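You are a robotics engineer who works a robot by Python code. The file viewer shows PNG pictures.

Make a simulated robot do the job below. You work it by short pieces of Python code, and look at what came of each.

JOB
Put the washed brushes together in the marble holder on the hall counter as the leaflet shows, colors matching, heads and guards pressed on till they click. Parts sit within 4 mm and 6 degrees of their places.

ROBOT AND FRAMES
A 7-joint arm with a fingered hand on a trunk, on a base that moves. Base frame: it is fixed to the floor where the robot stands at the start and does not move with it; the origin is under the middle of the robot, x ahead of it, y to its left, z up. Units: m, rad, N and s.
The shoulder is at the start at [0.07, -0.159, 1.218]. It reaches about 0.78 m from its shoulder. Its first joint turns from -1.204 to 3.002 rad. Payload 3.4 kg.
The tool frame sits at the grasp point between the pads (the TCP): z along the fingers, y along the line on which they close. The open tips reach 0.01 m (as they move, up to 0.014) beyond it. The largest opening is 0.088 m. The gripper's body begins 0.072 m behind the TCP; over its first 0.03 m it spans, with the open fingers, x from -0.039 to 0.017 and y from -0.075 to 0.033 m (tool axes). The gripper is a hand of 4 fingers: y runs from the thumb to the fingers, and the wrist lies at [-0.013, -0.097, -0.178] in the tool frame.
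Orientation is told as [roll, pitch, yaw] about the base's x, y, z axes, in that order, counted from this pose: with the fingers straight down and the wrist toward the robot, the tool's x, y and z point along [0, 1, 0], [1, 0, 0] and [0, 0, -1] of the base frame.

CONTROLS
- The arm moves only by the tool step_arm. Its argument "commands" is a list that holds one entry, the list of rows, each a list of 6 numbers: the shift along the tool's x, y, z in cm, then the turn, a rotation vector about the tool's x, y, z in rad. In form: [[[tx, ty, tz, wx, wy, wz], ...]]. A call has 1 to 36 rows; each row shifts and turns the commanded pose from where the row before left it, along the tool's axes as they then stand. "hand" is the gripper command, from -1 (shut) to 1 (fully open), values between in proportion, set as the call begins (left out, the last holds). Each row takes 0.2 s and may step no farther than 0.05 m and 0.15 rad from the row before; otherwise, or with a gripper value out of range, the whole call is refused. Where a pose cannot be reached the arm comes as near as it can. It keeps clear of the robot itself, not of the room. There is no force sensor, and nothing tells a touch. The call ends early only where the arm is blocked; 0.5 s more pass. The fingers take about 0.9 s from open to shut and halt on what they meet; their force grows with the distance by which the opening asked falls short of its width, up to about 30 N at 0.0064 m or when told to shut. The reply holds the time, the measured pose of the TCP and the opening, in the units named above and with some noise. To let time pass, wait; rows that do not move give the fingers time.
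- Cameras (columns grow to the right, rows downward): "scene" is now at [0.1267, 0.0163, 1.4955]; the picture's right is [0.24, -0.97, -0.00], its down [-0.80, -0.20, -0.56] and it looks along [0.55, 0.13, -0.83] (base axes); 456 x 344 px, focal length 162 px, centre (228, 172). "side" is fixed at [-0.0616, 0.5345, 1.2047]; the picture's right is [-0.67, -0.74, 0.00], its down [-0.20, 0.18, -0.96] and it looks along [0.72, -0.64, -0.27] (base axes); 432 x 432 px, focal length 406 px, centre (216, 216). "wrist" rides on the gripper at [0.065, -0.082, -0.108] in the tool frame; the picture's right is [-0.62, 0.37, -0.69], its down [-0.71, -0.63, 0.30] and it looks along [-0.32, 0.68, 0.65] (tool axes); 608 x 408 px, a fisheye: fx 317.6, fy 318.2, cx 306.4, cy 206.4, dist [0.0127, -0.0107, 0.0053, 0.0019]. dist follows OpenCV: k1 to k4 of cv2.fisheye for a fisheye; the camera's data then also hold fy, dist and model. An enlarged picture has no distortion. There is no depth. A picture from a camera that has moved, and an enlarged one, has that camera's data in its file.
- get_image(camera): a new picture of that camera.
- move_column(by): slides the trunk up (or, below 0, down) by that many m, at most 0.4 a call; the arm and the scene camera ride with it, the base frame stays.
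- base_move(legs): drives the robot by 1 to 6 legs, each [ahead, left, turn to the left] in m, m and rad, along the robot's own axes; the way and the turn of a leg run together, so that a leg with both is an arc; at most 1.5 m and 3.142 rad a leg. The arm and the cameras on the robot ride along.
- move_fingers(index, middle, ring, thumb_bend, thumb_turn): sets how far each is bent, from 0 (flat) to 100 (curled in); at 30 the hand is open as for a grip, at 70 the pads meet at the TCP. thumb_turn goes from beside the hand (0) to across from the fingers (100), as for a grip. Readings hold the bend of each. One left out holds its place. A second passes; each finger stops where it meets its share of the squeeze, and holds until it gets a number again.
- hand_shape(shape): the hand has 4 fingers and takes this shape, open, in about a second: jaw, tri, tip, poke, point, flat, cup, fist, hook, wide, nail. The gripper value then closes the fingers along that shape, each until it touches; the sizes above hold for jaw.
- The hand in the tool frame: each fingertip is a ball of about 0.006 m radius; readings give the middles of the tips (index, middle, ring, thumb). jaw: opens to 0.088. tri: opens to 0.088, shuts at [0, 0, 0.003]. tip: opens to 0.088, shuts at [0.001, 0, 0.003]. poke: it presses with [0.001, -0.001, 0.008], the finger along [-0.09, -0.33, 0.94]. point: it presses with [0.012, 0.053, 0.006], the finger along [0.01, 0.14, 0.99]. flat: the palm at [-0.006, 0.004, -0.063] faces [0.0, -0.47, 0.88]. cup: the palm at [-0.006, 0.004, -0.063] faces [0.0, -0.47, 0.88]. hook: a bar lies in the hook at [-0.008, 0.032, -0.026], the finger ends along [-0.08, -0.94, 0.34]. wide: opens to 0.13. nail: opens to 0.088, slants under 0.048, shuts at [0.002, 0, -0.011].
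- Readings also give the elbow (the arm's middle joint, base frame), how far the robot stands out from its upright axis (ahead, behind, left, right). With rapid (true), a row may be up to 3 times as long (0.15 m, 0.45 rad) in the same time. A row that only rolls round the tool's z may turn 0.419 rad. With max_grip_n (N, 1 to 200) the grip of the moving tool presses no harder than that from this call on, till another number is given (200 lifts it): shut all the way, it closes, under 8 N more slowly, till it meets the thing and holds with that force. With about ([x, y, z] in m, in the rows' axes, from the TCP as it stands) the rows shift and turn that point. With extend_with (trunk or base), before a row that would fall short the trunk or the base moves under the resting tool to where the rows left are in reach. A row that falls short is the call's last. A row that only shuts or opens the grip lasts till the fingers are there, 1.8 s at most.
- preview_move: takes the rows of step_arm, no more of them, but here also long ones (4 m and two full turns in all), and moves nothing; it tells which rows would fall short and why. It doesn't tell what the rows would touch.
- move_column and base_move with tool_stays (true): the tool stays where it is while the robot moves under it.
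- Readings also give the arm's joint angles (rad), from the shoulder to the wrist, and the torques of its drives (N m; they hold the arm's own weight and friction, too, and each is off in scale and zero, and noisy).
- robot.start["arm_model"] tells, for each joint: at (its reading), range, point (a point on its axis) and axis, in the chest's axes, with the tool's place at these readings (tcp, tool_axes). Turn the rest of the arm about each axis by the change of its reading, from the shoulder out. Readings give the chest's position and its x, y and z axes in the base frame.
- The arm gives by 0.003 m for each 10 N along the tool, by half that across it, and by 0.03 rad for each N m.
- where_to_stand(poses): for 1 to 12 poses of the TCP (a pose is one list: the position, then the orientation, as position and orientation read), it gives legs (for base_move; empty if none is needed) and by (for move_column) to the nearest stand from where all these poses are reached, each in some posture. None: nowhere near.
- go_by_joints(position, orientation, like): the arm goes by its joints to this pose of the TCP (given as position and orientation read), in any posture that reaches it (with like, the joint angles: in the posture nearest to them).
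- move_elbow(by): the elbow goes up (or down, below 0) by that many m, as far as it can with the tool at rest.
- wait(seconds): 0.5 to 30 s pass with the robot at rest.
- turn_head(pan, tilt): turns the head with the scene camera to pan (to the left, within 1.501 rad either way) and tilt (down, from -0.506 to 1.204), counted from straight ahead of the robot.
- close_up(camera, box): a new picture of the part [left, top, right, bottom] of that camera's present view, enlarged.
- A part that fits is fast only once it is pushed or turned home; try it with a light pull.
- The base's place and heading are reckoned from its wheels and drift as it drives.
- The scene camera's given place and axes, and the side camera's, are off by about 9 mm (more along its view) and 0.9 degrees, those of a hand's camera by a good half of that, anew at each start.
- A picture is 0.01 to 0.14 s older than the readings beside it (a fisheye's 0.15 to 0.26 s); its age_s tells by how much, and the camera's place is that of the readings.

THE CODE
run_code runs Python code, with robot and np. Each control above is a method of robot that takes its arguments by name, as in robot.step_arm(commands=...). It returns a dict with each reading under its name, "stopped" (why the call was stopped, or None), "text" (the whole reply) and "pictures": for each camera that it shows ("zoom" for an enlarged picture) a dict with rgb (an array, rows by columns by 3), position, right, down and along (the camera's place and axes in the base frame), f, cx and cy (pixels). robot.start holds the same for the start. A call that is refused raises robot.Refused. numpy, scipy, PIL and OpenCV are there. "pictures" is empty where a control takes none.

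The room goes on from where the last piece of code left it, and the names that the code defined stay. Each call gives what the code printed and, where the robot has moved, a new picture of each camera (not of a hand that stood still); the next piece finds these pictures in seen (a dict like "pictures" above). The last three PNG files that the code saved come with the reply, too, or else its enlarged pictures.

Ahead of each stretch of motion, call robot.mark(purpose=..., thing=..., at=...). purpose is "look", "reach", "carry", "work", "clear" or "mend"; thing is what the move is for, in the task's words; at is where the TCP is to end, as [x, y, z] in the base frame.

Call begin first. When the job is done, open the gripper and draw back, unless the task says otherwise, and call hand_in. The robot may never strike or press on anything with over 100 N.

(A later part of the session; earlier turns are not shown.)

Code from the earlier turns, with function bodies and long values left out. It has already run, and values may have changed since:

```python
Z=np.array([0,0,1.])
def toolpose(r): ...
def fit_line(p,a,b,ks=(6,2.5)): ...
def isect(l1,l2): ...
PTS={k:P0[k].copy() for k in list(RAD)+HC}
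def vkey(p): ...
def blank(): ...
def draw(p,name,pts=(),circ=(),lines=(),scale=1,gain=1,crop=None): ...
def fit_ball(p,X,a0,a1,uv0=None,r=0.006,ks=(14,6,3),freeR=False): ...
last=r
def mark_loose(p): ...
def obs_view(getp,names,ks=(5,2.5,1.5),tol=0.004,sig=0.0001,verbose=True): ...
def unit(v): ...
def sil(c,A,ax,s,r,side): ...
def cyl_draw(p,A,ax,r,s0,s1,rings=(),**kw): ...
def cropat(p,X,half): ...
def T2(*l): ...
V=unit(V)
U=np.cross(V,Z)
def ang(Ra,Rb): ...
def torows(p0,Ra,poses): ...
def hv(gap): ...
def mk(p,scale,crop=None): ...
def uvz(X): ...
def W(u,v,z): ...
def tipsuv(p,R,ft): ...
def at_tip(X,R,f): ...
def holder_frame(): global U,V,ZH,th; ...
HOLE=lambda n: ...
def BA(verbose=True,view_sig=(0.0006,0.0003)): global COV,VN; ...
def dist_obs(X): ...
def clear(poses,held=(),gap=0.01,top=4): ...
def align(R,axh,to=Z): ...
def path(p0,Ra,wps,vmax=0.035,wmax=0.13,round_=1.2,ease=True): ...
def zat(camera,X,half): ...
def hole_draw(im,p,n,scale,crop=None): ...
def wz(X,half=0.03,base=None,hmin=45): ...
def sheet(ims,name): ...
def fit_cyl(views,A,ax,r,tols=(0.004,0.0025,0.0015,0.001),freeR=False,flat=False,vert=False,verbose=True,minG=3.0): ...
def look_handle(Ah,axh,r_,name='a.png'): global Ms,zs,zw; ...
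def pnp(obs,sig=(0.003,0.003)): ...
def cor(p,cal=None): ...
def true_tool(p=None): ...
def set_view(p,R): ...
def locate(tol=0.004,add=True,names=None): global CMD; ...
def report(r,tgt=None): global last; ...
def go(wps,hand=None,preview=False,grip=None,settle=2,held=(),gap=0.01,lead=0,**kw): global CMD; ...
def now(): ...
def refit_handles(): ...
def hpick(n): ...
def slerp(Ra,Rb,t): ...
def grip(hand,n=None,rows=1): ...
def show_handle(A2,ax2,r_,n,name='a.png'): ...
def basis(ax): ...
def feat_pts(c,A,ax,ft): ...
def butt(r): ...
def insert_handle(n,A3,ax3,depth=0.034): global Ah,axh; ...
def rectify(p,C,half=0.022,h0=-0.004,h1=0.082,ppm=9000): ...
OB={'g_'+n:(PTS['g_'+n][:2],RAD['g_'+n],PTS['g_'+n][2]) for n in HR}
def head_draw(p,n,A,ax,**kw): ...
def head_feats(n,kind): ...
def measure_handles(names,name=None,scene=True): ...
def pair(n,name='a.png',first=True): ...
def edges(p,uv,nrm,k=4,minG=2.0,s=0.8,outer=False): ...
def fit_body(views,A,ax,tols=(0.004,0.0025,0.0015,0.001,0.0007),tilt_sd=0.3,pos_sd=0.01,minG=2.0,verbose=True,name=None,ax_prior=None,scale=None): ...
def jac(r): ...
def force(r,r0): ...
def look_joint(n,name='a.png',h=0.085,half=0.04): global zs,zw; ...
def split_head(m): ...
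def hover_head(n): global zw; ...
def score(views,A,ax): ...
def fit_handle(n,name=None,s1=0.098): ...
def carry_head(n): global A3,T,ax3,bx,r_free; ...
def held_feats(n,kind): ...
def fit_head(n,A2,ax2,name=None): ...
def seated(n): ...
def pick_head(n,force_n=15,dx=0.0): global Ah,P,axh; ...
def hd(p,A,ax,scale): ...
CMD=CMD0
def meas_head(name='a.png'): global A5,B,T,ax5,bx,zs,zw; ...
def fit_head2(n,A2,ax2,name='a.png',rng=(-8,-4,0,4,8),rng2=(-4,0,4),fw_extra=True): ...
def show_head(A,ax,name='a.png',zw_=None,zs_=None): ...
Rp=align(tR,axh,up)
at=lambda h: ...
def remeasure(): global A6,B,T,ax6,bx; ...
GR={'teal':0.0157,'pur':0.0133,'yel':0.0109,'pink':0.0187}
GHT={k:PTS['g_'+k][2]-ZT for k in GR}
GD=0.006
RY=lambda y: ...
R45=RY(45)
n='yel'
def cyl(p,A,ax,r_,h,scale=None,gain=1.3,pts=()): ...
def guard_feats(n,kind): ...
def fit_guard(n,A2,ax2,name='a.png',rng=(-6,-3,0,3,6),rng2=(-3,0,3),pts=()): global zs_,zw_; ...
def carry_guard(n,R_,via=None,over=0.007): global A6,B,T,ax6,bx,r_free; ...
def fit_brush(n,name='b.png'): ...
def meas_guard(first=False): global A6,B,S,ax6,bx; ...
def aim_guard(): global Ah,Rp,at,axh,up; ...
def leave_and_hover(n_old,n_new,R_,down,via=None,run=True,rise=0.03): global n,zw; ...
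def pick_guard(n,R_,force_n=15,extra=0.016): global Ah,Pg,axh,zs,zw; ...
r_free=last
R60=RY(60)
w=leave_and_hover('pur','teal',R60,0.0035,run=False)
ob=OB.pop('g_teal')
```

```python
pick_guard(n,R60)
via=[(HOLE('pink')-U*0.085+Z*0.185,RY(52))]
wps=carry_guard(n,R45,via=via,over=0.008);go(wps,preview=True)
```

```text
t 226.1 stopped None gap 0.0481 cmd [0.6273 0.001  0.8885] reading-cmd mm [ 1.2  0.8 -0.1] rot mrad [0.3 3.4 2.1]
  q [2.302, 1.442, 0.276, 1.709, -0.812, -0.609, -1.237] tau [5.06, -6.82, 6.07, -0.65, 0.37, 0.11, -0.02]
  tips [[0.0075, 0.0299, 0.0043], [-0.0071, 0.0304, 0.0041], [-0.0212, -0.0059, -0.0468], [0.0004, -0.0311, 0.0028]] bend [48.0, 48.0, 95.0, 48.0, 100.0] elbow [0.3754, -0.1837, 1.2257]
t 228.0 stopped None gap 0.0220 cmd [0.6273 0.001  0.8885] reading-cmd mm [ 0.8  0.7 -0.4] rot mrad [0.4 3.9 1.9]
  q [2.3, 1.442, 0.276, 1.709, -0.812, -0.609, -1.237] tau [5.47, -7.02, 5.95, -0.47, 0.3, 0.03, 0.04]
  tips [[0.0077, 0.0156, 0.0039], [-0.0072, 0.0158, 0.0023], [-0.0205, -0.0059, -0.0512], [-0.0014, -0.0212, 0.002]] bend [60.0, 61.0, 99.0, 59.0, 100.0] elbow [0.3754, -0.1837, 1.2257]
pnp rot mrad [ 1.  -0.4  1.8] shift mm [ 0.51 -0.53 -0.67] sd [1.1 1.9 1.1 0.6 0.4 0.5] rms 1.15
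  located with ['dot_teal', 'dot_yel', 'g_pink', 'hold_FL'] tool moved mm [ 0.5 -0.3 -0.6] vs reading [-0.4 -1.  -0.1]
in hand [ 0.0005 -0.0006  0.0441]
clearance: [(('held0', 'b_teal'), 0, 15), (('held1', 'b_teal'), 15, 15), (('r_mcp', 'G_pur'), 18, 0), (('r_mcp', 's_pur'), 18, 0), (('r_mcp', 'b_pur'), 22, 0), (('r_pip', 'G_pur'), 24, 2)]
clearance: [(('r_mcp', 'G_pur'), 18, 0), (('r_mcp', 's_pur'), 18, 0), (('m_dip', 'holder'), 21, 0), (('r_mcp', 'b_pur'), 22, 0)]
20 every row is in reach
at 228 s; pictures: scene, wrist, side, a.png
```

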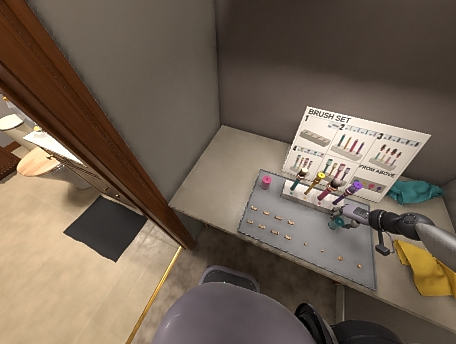

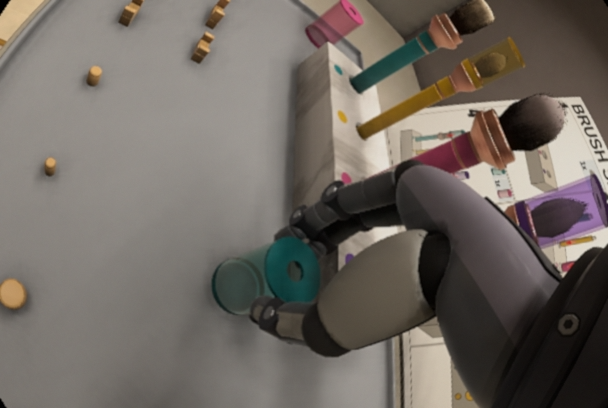

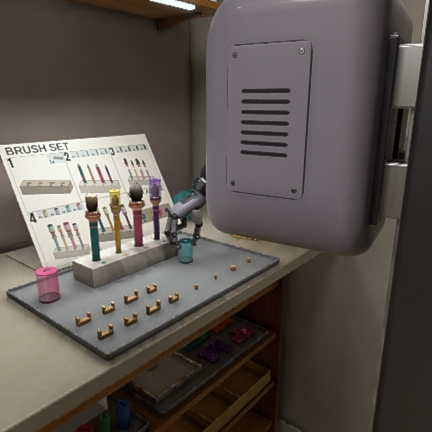

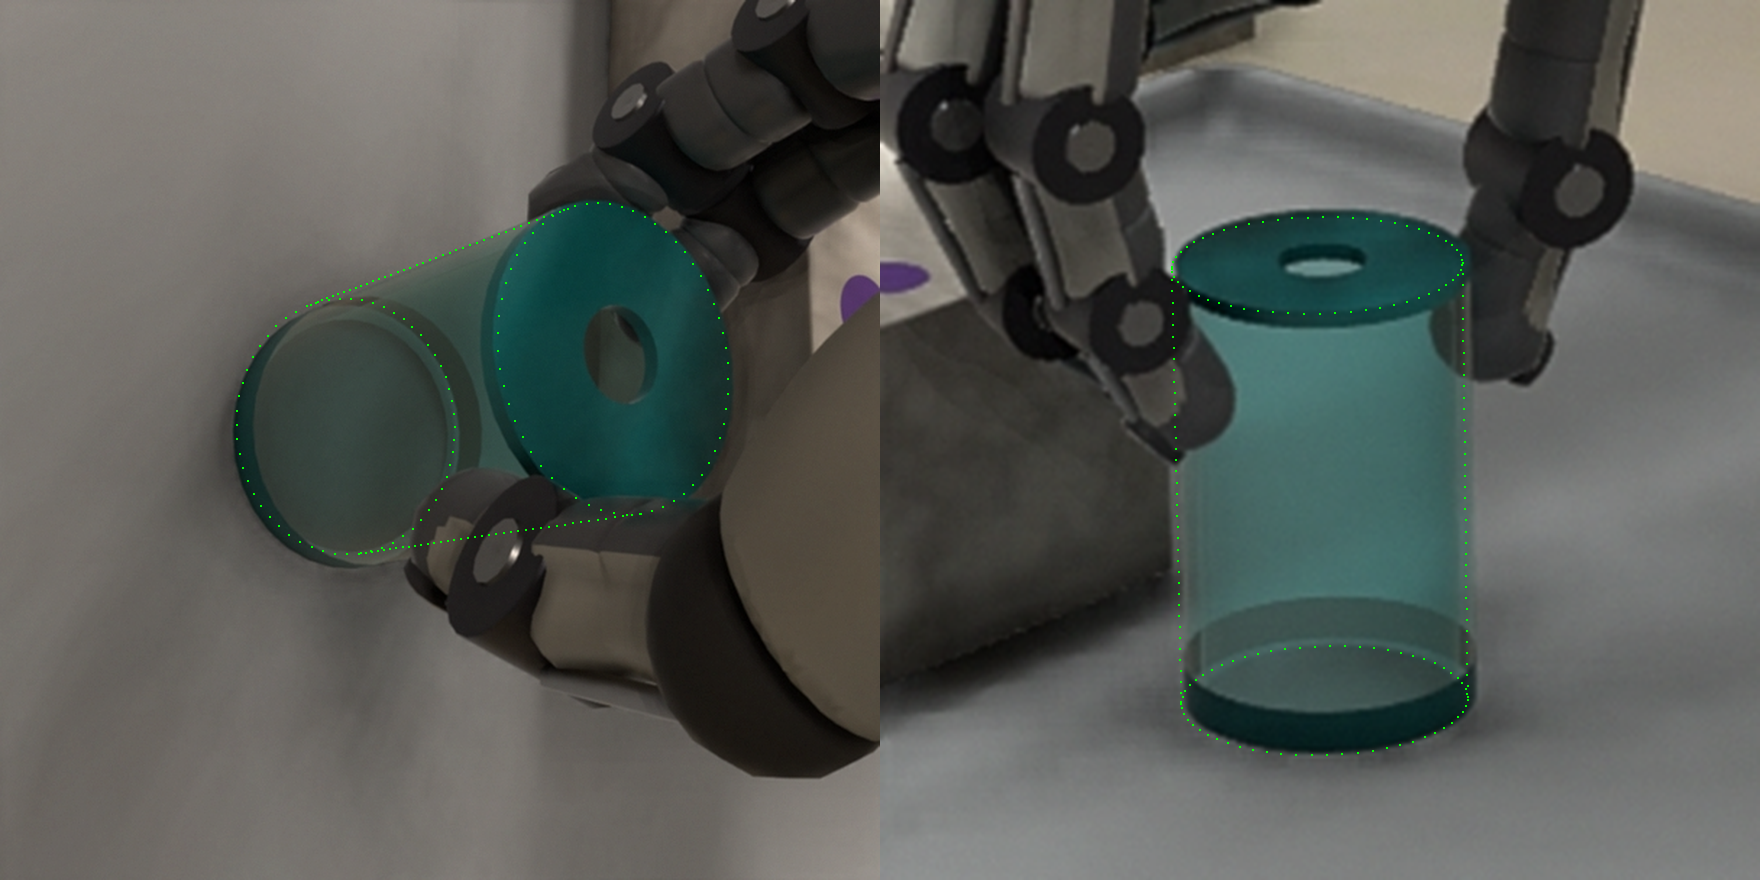

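```python
GR['teal']=0.0159
robot.mark(purpose='carry',thing='teal guard',at=list(HOLE(n)+Z*(0.095+GHT[n]-GD)))
go(wps);r_free=last
meas_guard(True)
```

```text
t 232.2 stopped None gap 0.0209 cmd [0.6756 0.1943 1.0725] reading-cmd mm [0.7 1.3 0.3] rot mrad [-2.7  1.4 -2.9]
  q [2.34, 0.972, 0.716, 1.866, -1.257, -0.649, 0.049] tau [8.56, -4.36, 6.42, -2.09, 0.07, 0.36, 0.04]
  tips [[0.0082, 0.0179, 0.0048], [-0.0062, 0.0148, 0.0031], [-0.021, -0.0035, -0.0549], [0.0024, -0.0214, 0.0023]] bend [60.0, 62.0, 100.0, 57.0, 100.0] elbow [0.4446, -0.1051, 1.3203]
pnp rot mrad [ 1.4 -0.6 -2.3] shift mm [ 0.69  1.02 -0.16] sd [1.6 1.7 0.7 0.5 0.5 0.3] rms 0.54
  located with ['dot_teal', 'dot_yel', 'g_pink', 'hold_FL', 'hold_BL'] tool moved mm [ 0.8  0.9 -0.1] vs reading [ 0.2 -0.4 -0.3]
body [0.6755 0.1941 0.853 ] [ 1.4e-03 -8.0e-04  1.0e+00] sd [0.23 0.1  0.09 2.57 1.48] res mm [('sid', 'sil', 32, 0.06), ('sid', 'sil', 10, 0.2), ('sid', 'ring', 8, 0.06), ('wri', 'sil', 35, 0.04), ('wri', 'ring', 6, 0.18)]
[(46.4, [-0.9, 1.3]), (46.4, [-1.0, 1.3]), (46.4, [-0.9, 1.3]), (46.3, [-0.7, 1.3]), (43.7, [-3.0, 2.6]), (43.5, [-3.6, 2.7]), (43.4, [-2.7, 2.4]), (43.2, [-2.7, 2.5])]
body [0.6749 0.1949 1.0291] [-0.0182  0.0213  0.9996] sd [0.08 0.05 0.04 1.74 1.66] res mm [('sid', 'sil', 8, 0.07), ('sid', 'ring', 12, 0.14), ('sid', 'ring', 10, 0.21), ('sid', 'ring', 8, 0.09), ('sid', 'sil', 12, 0.13), ('wri', 'ring', 5, 0.08), ('wri', 'ring', 15, 0.09), ('wri', 'sil', 3, 0.11)]
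ledge - hole [ 0.8 -0.2 96.1] brush tilt [ 0.1 -0. ]
pred foot - ledge [-0.   1.2 46.8] [-0.  -0.1] fit [-0.8  0.9 47.6] [-1.   1.2]
at 232 s; pictures: scene, wrist, side, b.png, a.png
```

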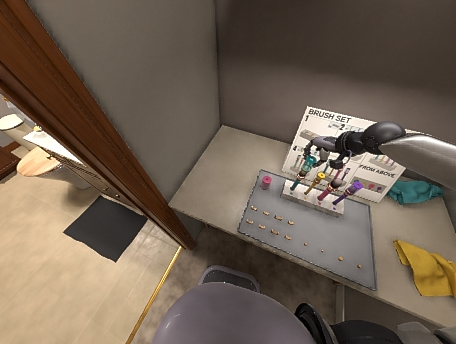

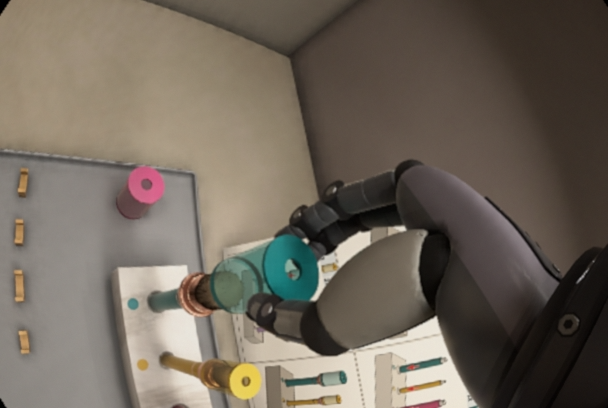

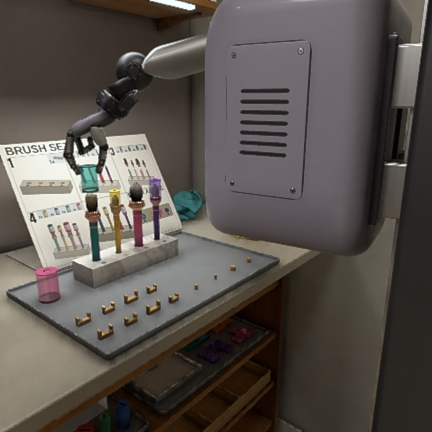

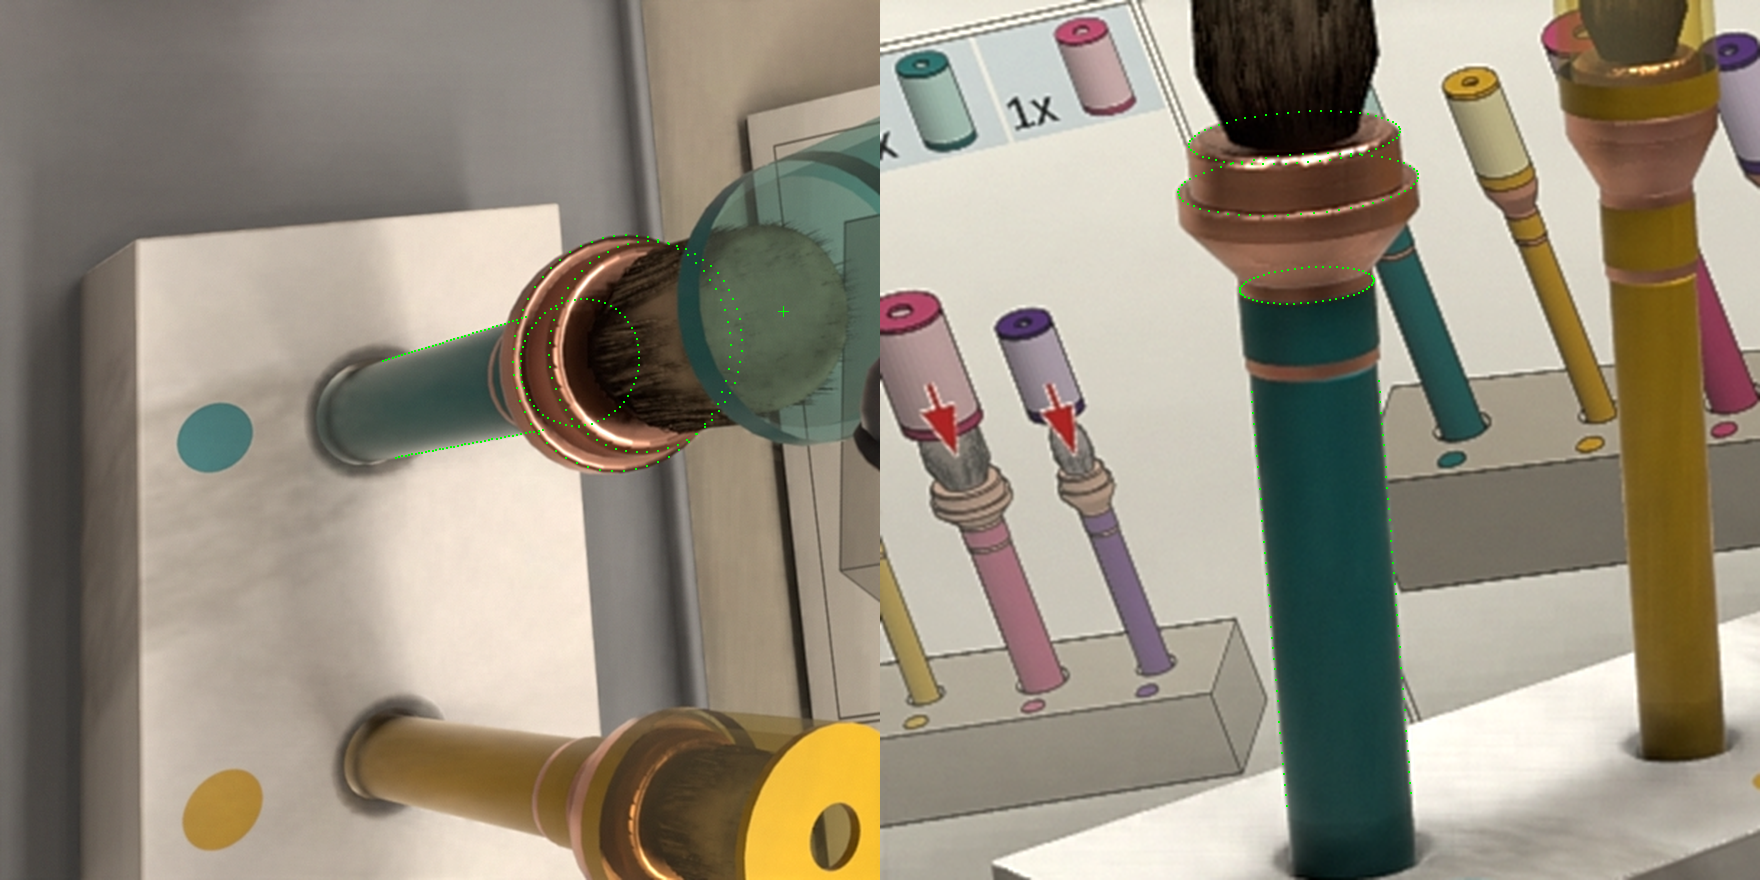

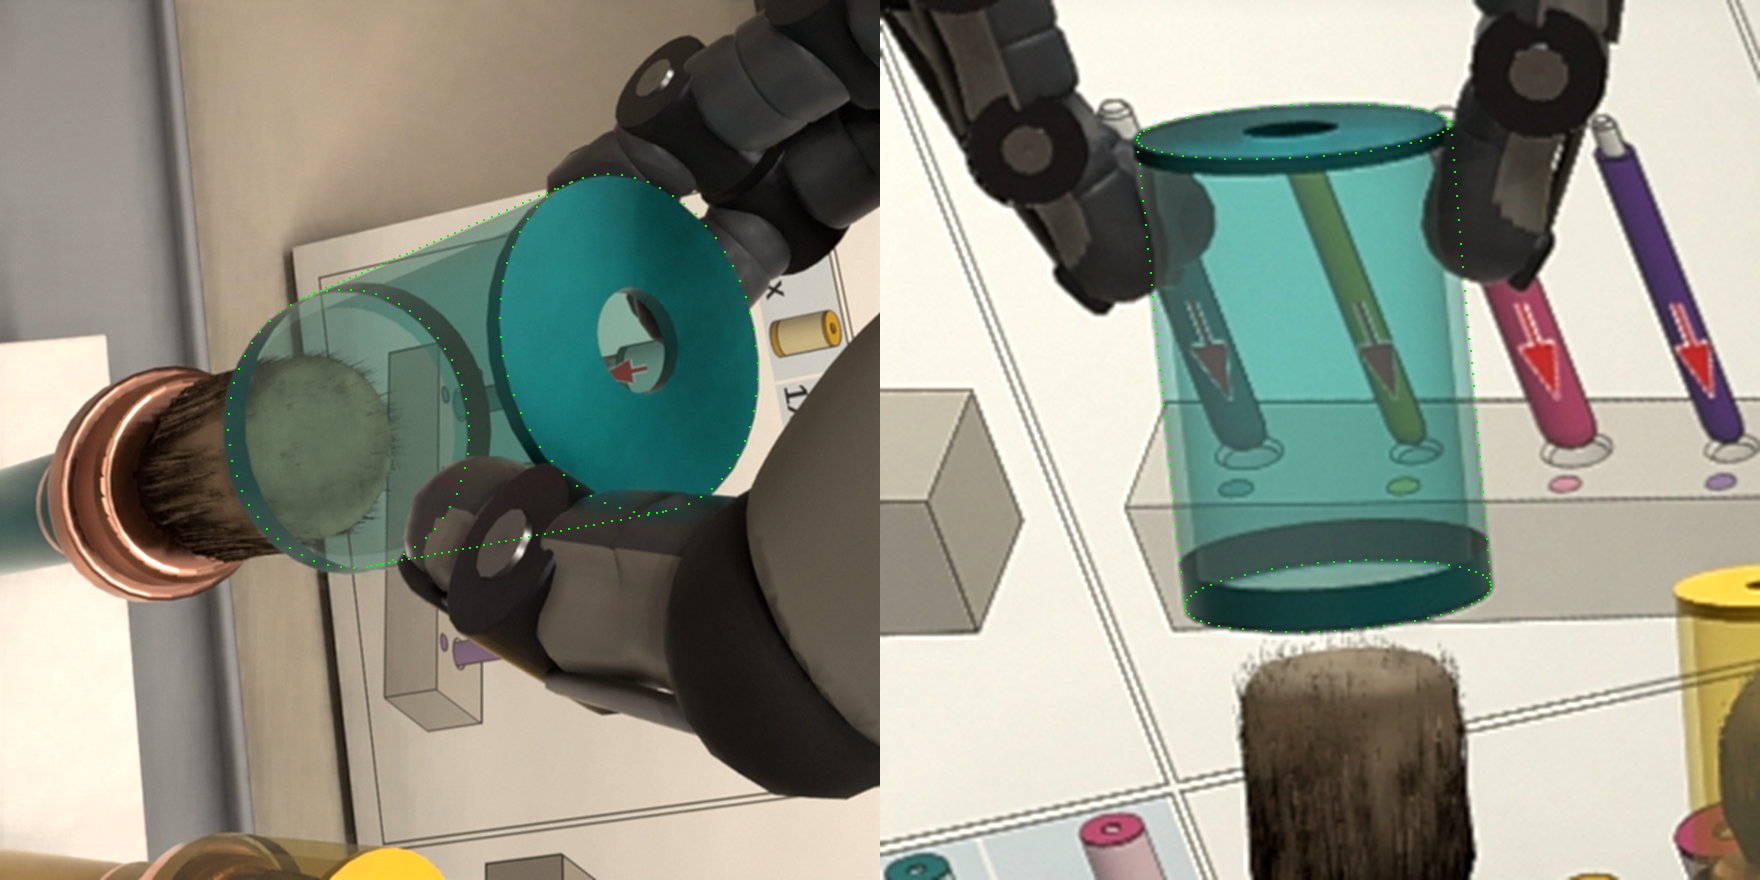

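```python
aim_guard()
robot.mark(purpose='work',thing='teal guard',at=list(at(-0.004)))
go([(at(0.042),Rp,0.004),(at(0.014),Rp,0.007),(at(0.0085),Rp,0.003)],round_=0.4,wmax=0.04)
force(last,r_free);meas_guard()
```

```text
t 234.5 stopped None gap 0.0201 cmd [0.678  0.1934 1.0333] reading-cmd mm [0.2 0.8 1.7] rot mrad [3.5 1.5 0.4]
  q [2.253, 0.976, 0.684, 1.852, -1.265, -0.546, 0.019] tau [9.08, -4.18, 6.37, -1.81, 0.09, 0.36, 0.03]
  tips [[0.0082, 0.0179, 0.0048], [-0.0062, 0.0148, 0.0031], [-0.021, -0.0035, -0.0549], [0.0013, -0.0212, 0.0028]] bend [60.0, 62.0, 100.0, 58.0, 100.0] elbow [0.4532, -0.1028, 1.3097]
  force on hand (N) [ 0.4  0.1 -0.4]
pnp rot mrad [ 0.9 -0.5 -0.3] shift mm [ 0.54  0.3  -0.12] sd [1.6 1.8 0.7 0.5 0.5 0.3] rms 0.58
  located with ['dot_teal', 'dot_yel', 'g_pink', 'hold_FL'] tool moved mm [ 0.6  0.4 -0. ] vs reading [ 0.4 -0.4 -1.8]
body [0.6753 0.194  0.8531] [3.e-03 4.e-04 1.e+00] sd [0.22 0.1  0.08 2.44 1.4 ] res mm [('sid', 'sil', 32, 0.06), ('sid', 'sil', 10, 0.2), ('sid', 'ring', 8, 0.03), ('wri', 'sil', 37, 0.05), ('wri', 'ring', 8, 0.06)]
[(44.4, [0.1, 0.1]), (44.4, [0.1, 0.1]), (44.4, [0.1, 0.1]), (44.4, [0.1, 0.1]), (44.4, [0.1, 0.1]), (44.4, [0.1, 0.2]), (44.4, [0.1, 0.2]), (44.3, [0.1, -0.0])]
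body [0.6761 0.1938 0.9898] [0.0023 0.0021 1.    ] sd [0.06 0.04 0.04 1.53 1.67] res mm [('sid', 'sil', 8, 0.08), ('sid', 'ring', 11, 0.29), ('sid', 'ring', 10, 0.1), ('sid', 'ring', 8, 0.04), ('sid', 'sil', 12, 0.06), ('wri', 'ring', 13, 0.03), ('wri', 'ring', 14, 0.07), ('wri', 'sil', 3, 0.07)]
ledge - hole [ 0.9 -0.1 96.2] brush tilt [0.2 0. ]
pred foot - ledge [0.6 0.3 8.4] [ 0.  -0.1] fit [ 0.4 -0.3  8.3] [0.1 0.1]
at 235 s; pictures: scene, wrist, side, b.png, a.png
```

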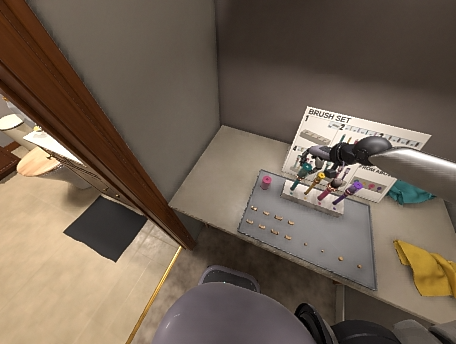

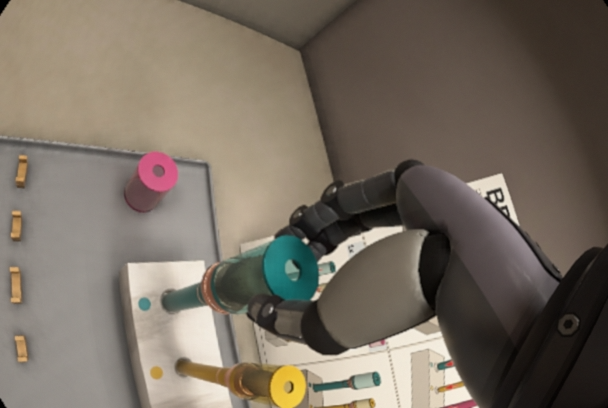

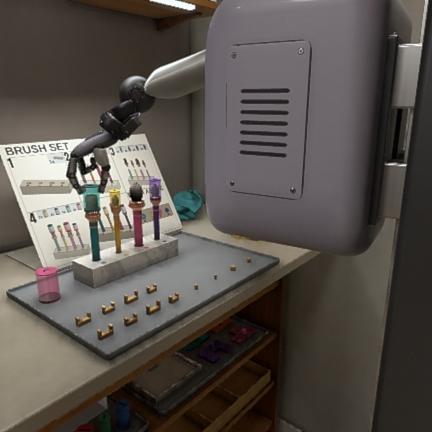

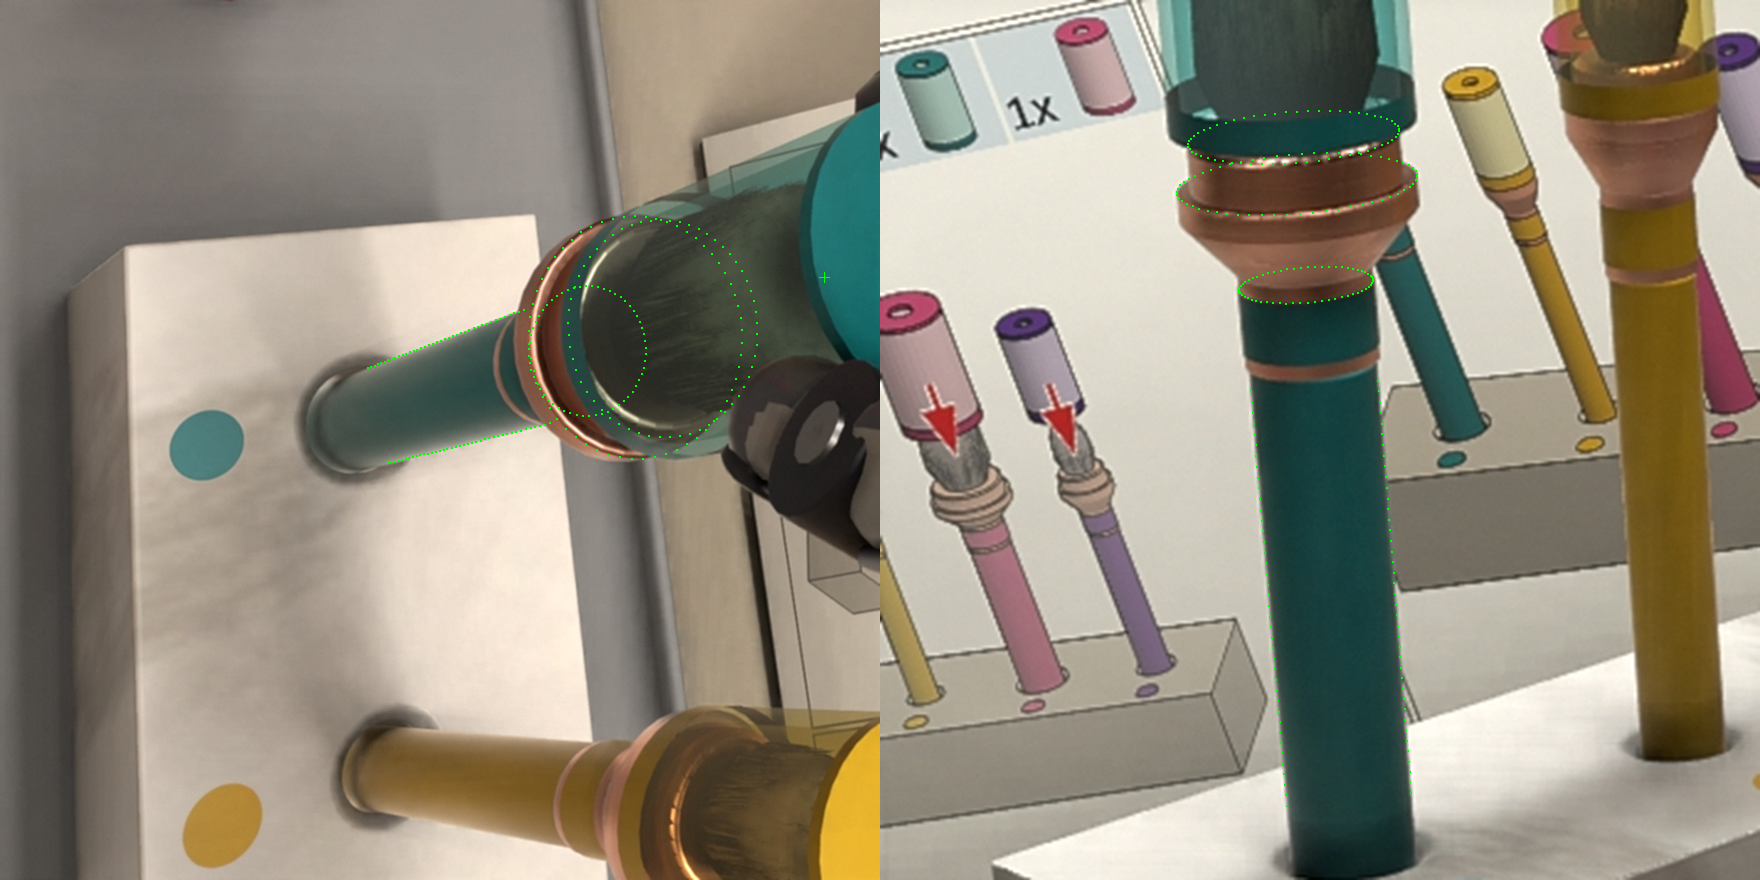

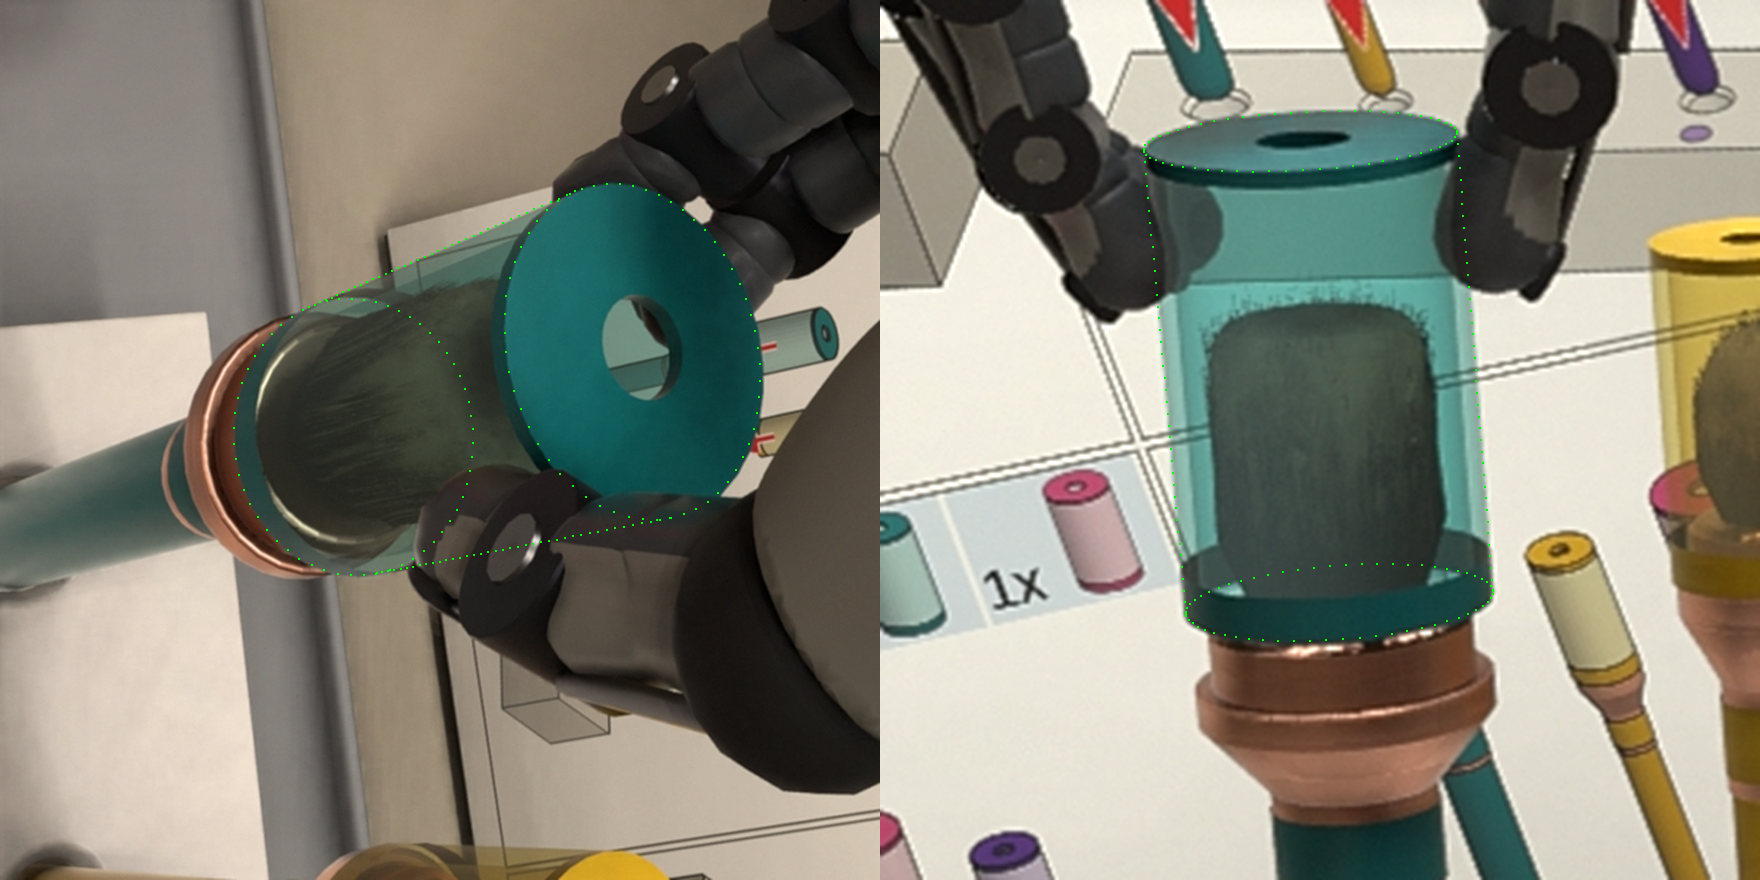

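```python
aim_guard()
go([(at(0.0072),Rp,0.0015),(at(-0.0055),Rp,0.002)],round_=0.3,ease=False)
force(last,r_free);look_joint(n,h=0.115,half=0.045)
```

```text
t 236.8 stopped None gap 0.0206 cmd [0.6782 0.194  1.0195] reading-cmd mm [ 1.9 -1.   5.1] rot mrad [ 1.9 -2.4 -0.2]
  q [2.236, 0.967, 0.67, 1.854, -1.283, -0.513, 0.03] tau [4.99, -4.25, 3.34, -1.18, 0.01, -0.42, -0.01]
  tips [[0.0065, 0.0168, 0.0041], [-0.0079, 0.0152, 0.003], [-0.021, -0.0035, -0.0549], [0.0002, -0.0201, 0.0018]] bend [60.0, 62.0, 100.0, 57.0, 100.0] elbow [0.4551, -0.1055, 1.302]
  force on hand (N) [ 0.2 -0.2  8. ]
at 237 s; pictures: scene, wrist, side, a.png
```

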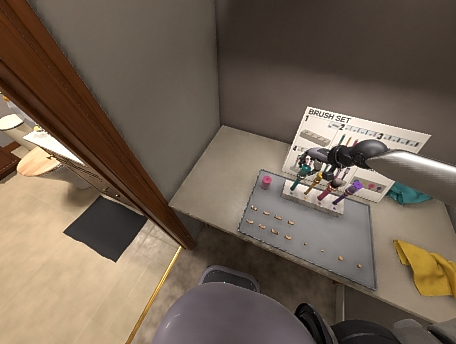

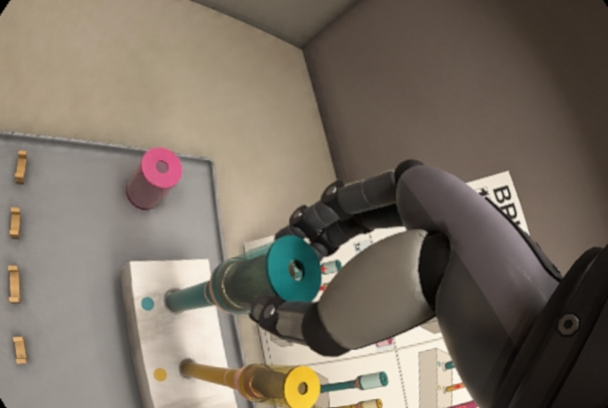

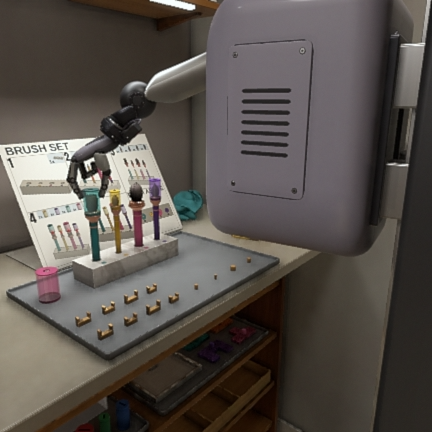

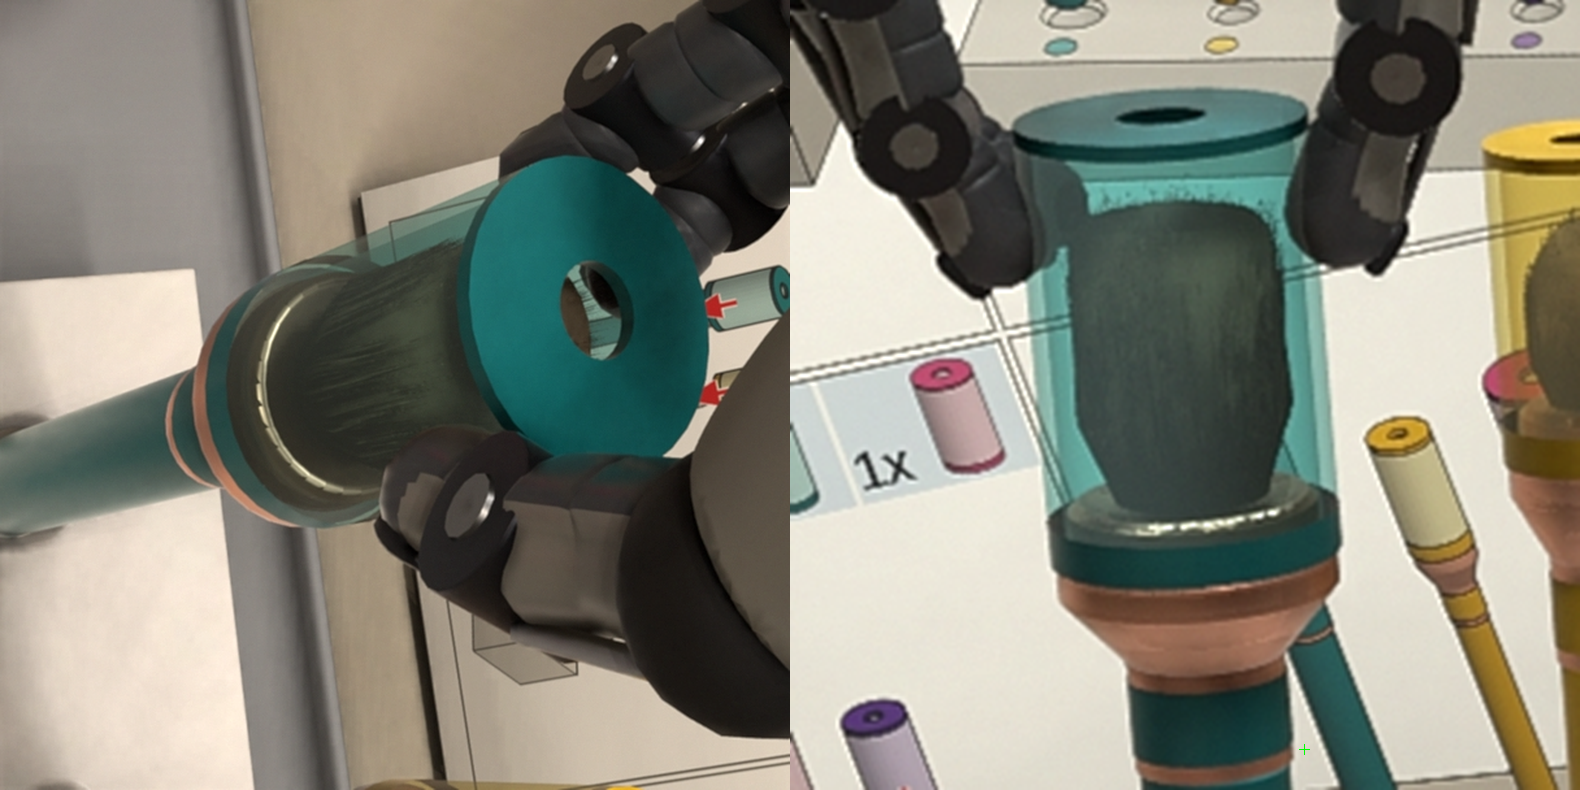

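```python
go([(at(0.004),Rp,0.004)])
force(last,r_free);look_joint(n,h=0.115,half=0.045)
R25=RY(25)
tp,tR=CMD;tp=tp-Z*0.0033;OB['G_teal']=(HOLE('teal')[:2],GR['teal'],ZH+0.096+GHT['teal'])
Pg=PTS['g_pink']-Z*GD
wps=[(tp+Z*0.015,tR,0.008),(tp+Z*0.032,tR,0.025),(Pg+Z*0.15,R25),(Pg+Z*0.032,R25,0.025)]
clear(path(tp,tR,wps)[2:],gap=0.045,top=8)
ob=OB.pop('g_pink');clear([(Pg+Z*h,R25) for h in (0,0.02,0.04,0.08,0.11)],gap=0.054,top=6);OB['g_pink']=ob
go(wps+[(Pg,R25)],preview=True)
```

```text
t 238.2 stopped None gap 0.0205 cmd [0.6782 0.194  1.029 ] reading-cmd mm [-0.5  0.4 -0.1] rot mrad [ 0.4  1.5 -0.9]
  q [2.25, 0.967, 0.67, 1.857, -1.274, -0.527, 0.03] tau [8.96, -4.32, 6.79, -2.19, 0.18, 0.38, -0.01]
  tips [[0.0065, 0.0168, 0.0041], [-0.008, 0.0163, 0.003], [-0.021, -0.0035, -0.0549], [0.0002, -0.0201, 0.0018]] bend [60.0, 61.0, 100.0, 57.0, 100.0] elbow [0.4532, -0.1051, 1.3101]
  force on hand (N) [ 0.6  0.4 -1.4]
clearance: [(('t_tip', 'G_teal'), 8, 0), (('m_tip', 'G_teal'), 17, 0), (('i_tip', 'G_teal'), 18, 0), (('t_tip', 'b_teal'), 19, 0), (('t_tip', 'g_pink'), 19, 10), (('i_tip', 'g_pink'), 19, 10), (('m_tip', 'g_pink'), 19, 10), (('t_ip', 'G_teal'), 24, 0)]
clearance: [(('flange', 'G_teal'), 40, 0), (('i_tip', 'tray'), 41, 0), (('m_tip', 'tray'), 41, 0), (('t_tip', 'tray'), 41, 0), (('flange', 'b_teal'), 43, 0), (('flange', 's_teal'), 48, 0)]
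clearance: [(('t_tip', 'g_pink'), -15, 12), (('i_tip', 'g_pink'), -12, 12), (('m_tip', 'g_pink'), -12, 12), (('t_tip', 'G_teal'), -8, 0)]
15 every row is in reach
at 238 s; pictures: scene, wrist, side, a.png
```

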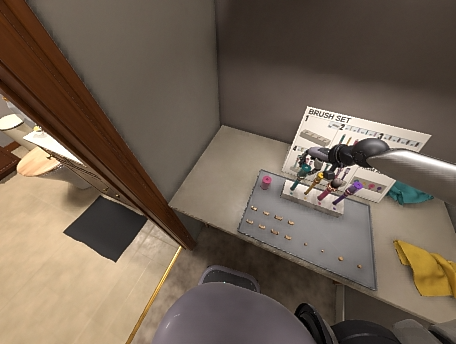

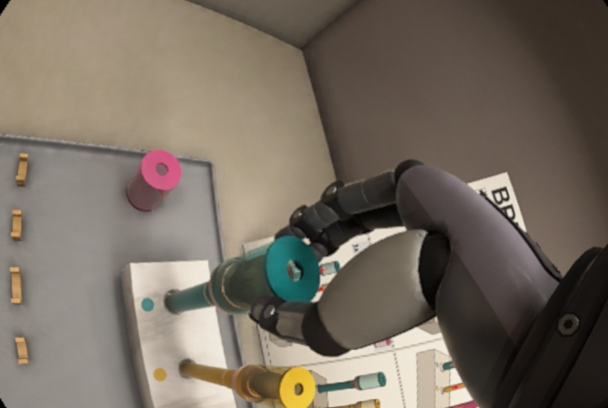

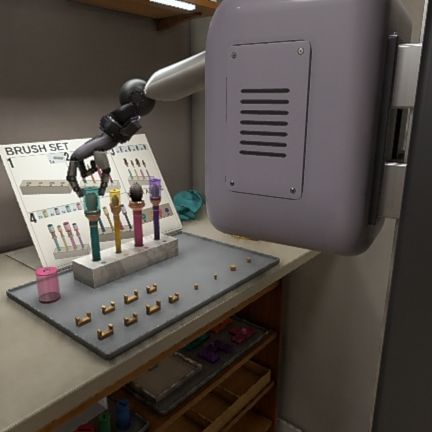

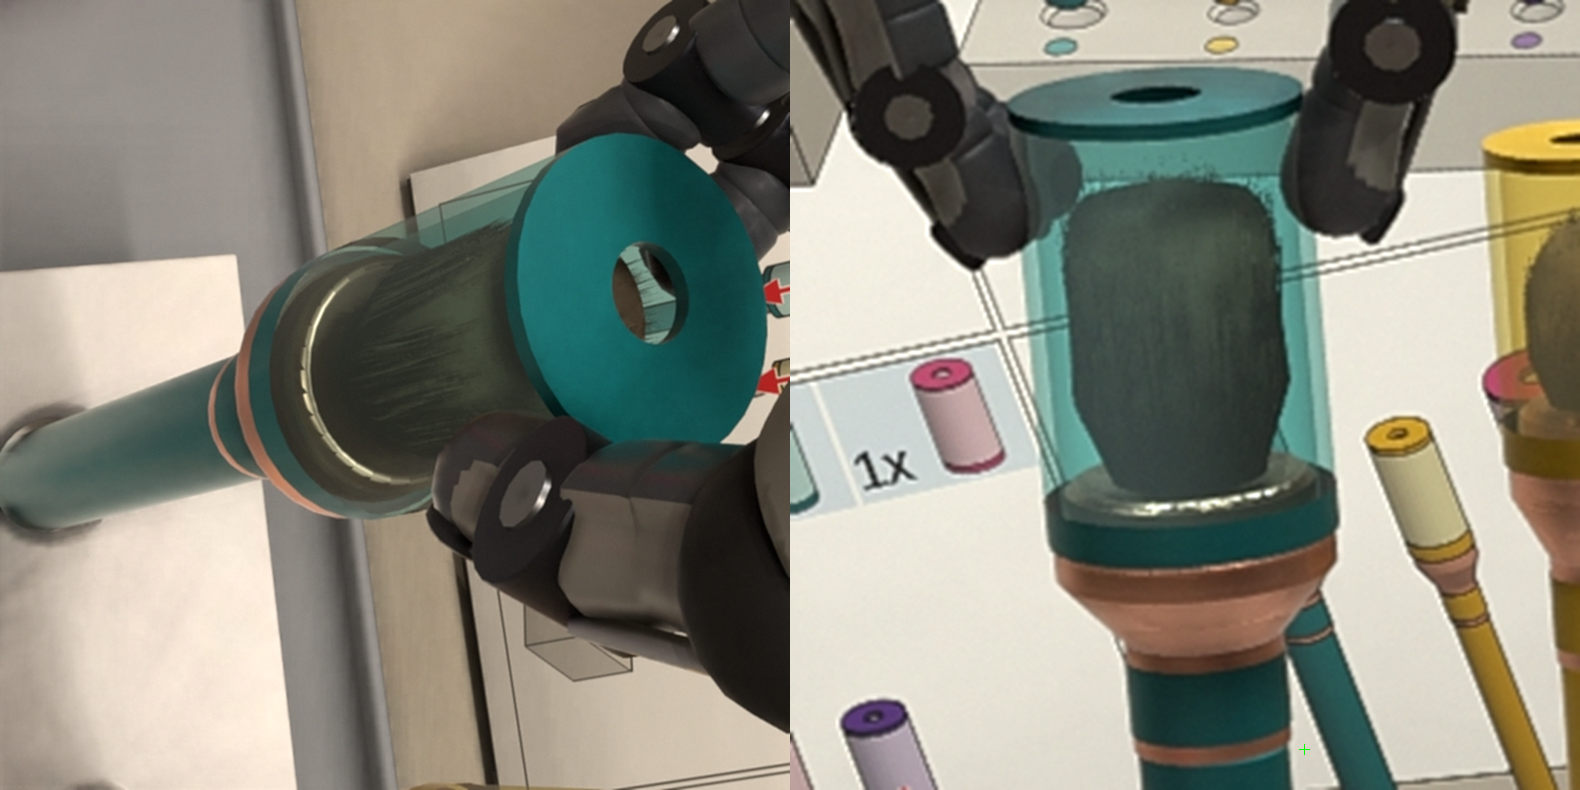

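```python
tp,tR=CMD;tp=tp-Z*0.0023
wps=[(tp+Z*0.015,tR,0.008),(tp+Z*0.034,tR,0.025),(Pg+Z*0.16,R25),(Pg+Z*0.032,R25,0.025)]
clear(path(tp,tR,wps),gap=0.052,top=6)
robot.mark(purpose='clear',thing='teal guard',at=list(tp+Z*0.034))
go([(tp,tR,0.002)],settle=0,ease=False)
grip(hv(0.052));n='pink'
robot.mark(purpose='reach',thing='pink guard',at=list(Pg))
go(wps);locate()
zw=wz(PTS['g_'+n]-Z*0.02,0.05);z2=zat('side',HOLE('teal')+V*0.04+Z*0.07,0.13);G0=PTS['g_'+n]
sheet([draw(zw,None,gain=1.3,scale=1.3,circ=[(G0,GR[n],Z),(G0-Z*GHT[n],GR[n],Z)]),draw(z2,None,gain=1.3,scale=790/z2['rgb'].shape[0])],'a.png')
```

```text
clearance: [(('t_tip', 'G_teal'), 7, 0), (('t_ip', 'G_teal'), 12, 0), (('t_tip', 'b_teal'), 12, 0), (('i_tip', 'G_teal'), 12, 0), (('m_tip', 'G_teal'), 13, 0), (('i_tip', 'b_teal'), 17, 0)]
t 238.9 stopped None gap 0.0205 cmd [0.6782 0.194  1.0267] reading-cmd mm [-0.2 -1.   1.4] rot mrad [-0.9  3.3 -0.1]
  q [2.248, 0.969, 0.668, 1.857, -1.274, -0.525, 0.028] tau [9.27, -3.37, 6.16, -1.7, 0.02, 0.48, 0.05]
  tips [[0.0065, 0.0168, 0.0041], [-0.008, 0.0163, 0.003], [-0.021, -0.0035, -0.0549], [0.0002, -0.0201, 0.0018]] bend [60.0, 61.0, 100.0, 57.0, 100.0] elbow [0.4532, -0.1051, 1.3101]
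t 240.3 stopped None gap 0.0535 cmd [0.6782 0.194  1.0267] reading-cmd mm [-0.3 -1.1  1.2] rot mrad [-1.   3.3 -0.1]
  q [2.248, 0.969, 0.668, 1.857, -1.274, -0.524, 0.028] tau [9.11, -3.98, 6.3, -1.82, 0.09, 0.36, 0.03]
  tips [[0.0081, 0.033, 0.0028], [-0.0071, 0.0325, 0.0041], [-0.0206, -0.0056, -0.047], [-0.0001, -0.0337, 0.0025]] bend [45.0, 46.0, 96.0, 46.0, 99.0] elbow [0.4562, -0.1005, 1.3093]
t 243.4 stopped None gap 0.0531 cmd [0.651  0.303  0.9263] reading-cmd mm [-2.  -0.9  1.7] rot mrad [-0.3  2.5 -2.9]
  q [1.998, 0.459, 0.648, 1.852, -2.295, -0.55, 1.613] tau [10.7, -0.2, 5.4, -2.07, -0.22, -0.14, 0.08]
  tips [[0.0078, 0.0317, 0.0035], [-0.0071, 0.0325, 0.0041], [-0.0206, -0.0056, -0.047], [-0.0001, -0.0337, 0.0025]] bend [46.0, 46.0, 95.0, 45.0, 99.0] elbow [0.5114, 0.0321, 1.3045]
pnp rot mrad [-0.7 -1.1 -1.6] shift mm [-0.18  0.84  3.26] sd [1.9 1.8 1.6 0.4 0.3 0.6] rms 0.7
  located with ['g_pink', 'hold_BL'] tool moved mm [-0.1  0.6  3.4] vs reading [1.9 1.5 1.7]
at 243 s; pictures: scene, wrist, side, a.png
```

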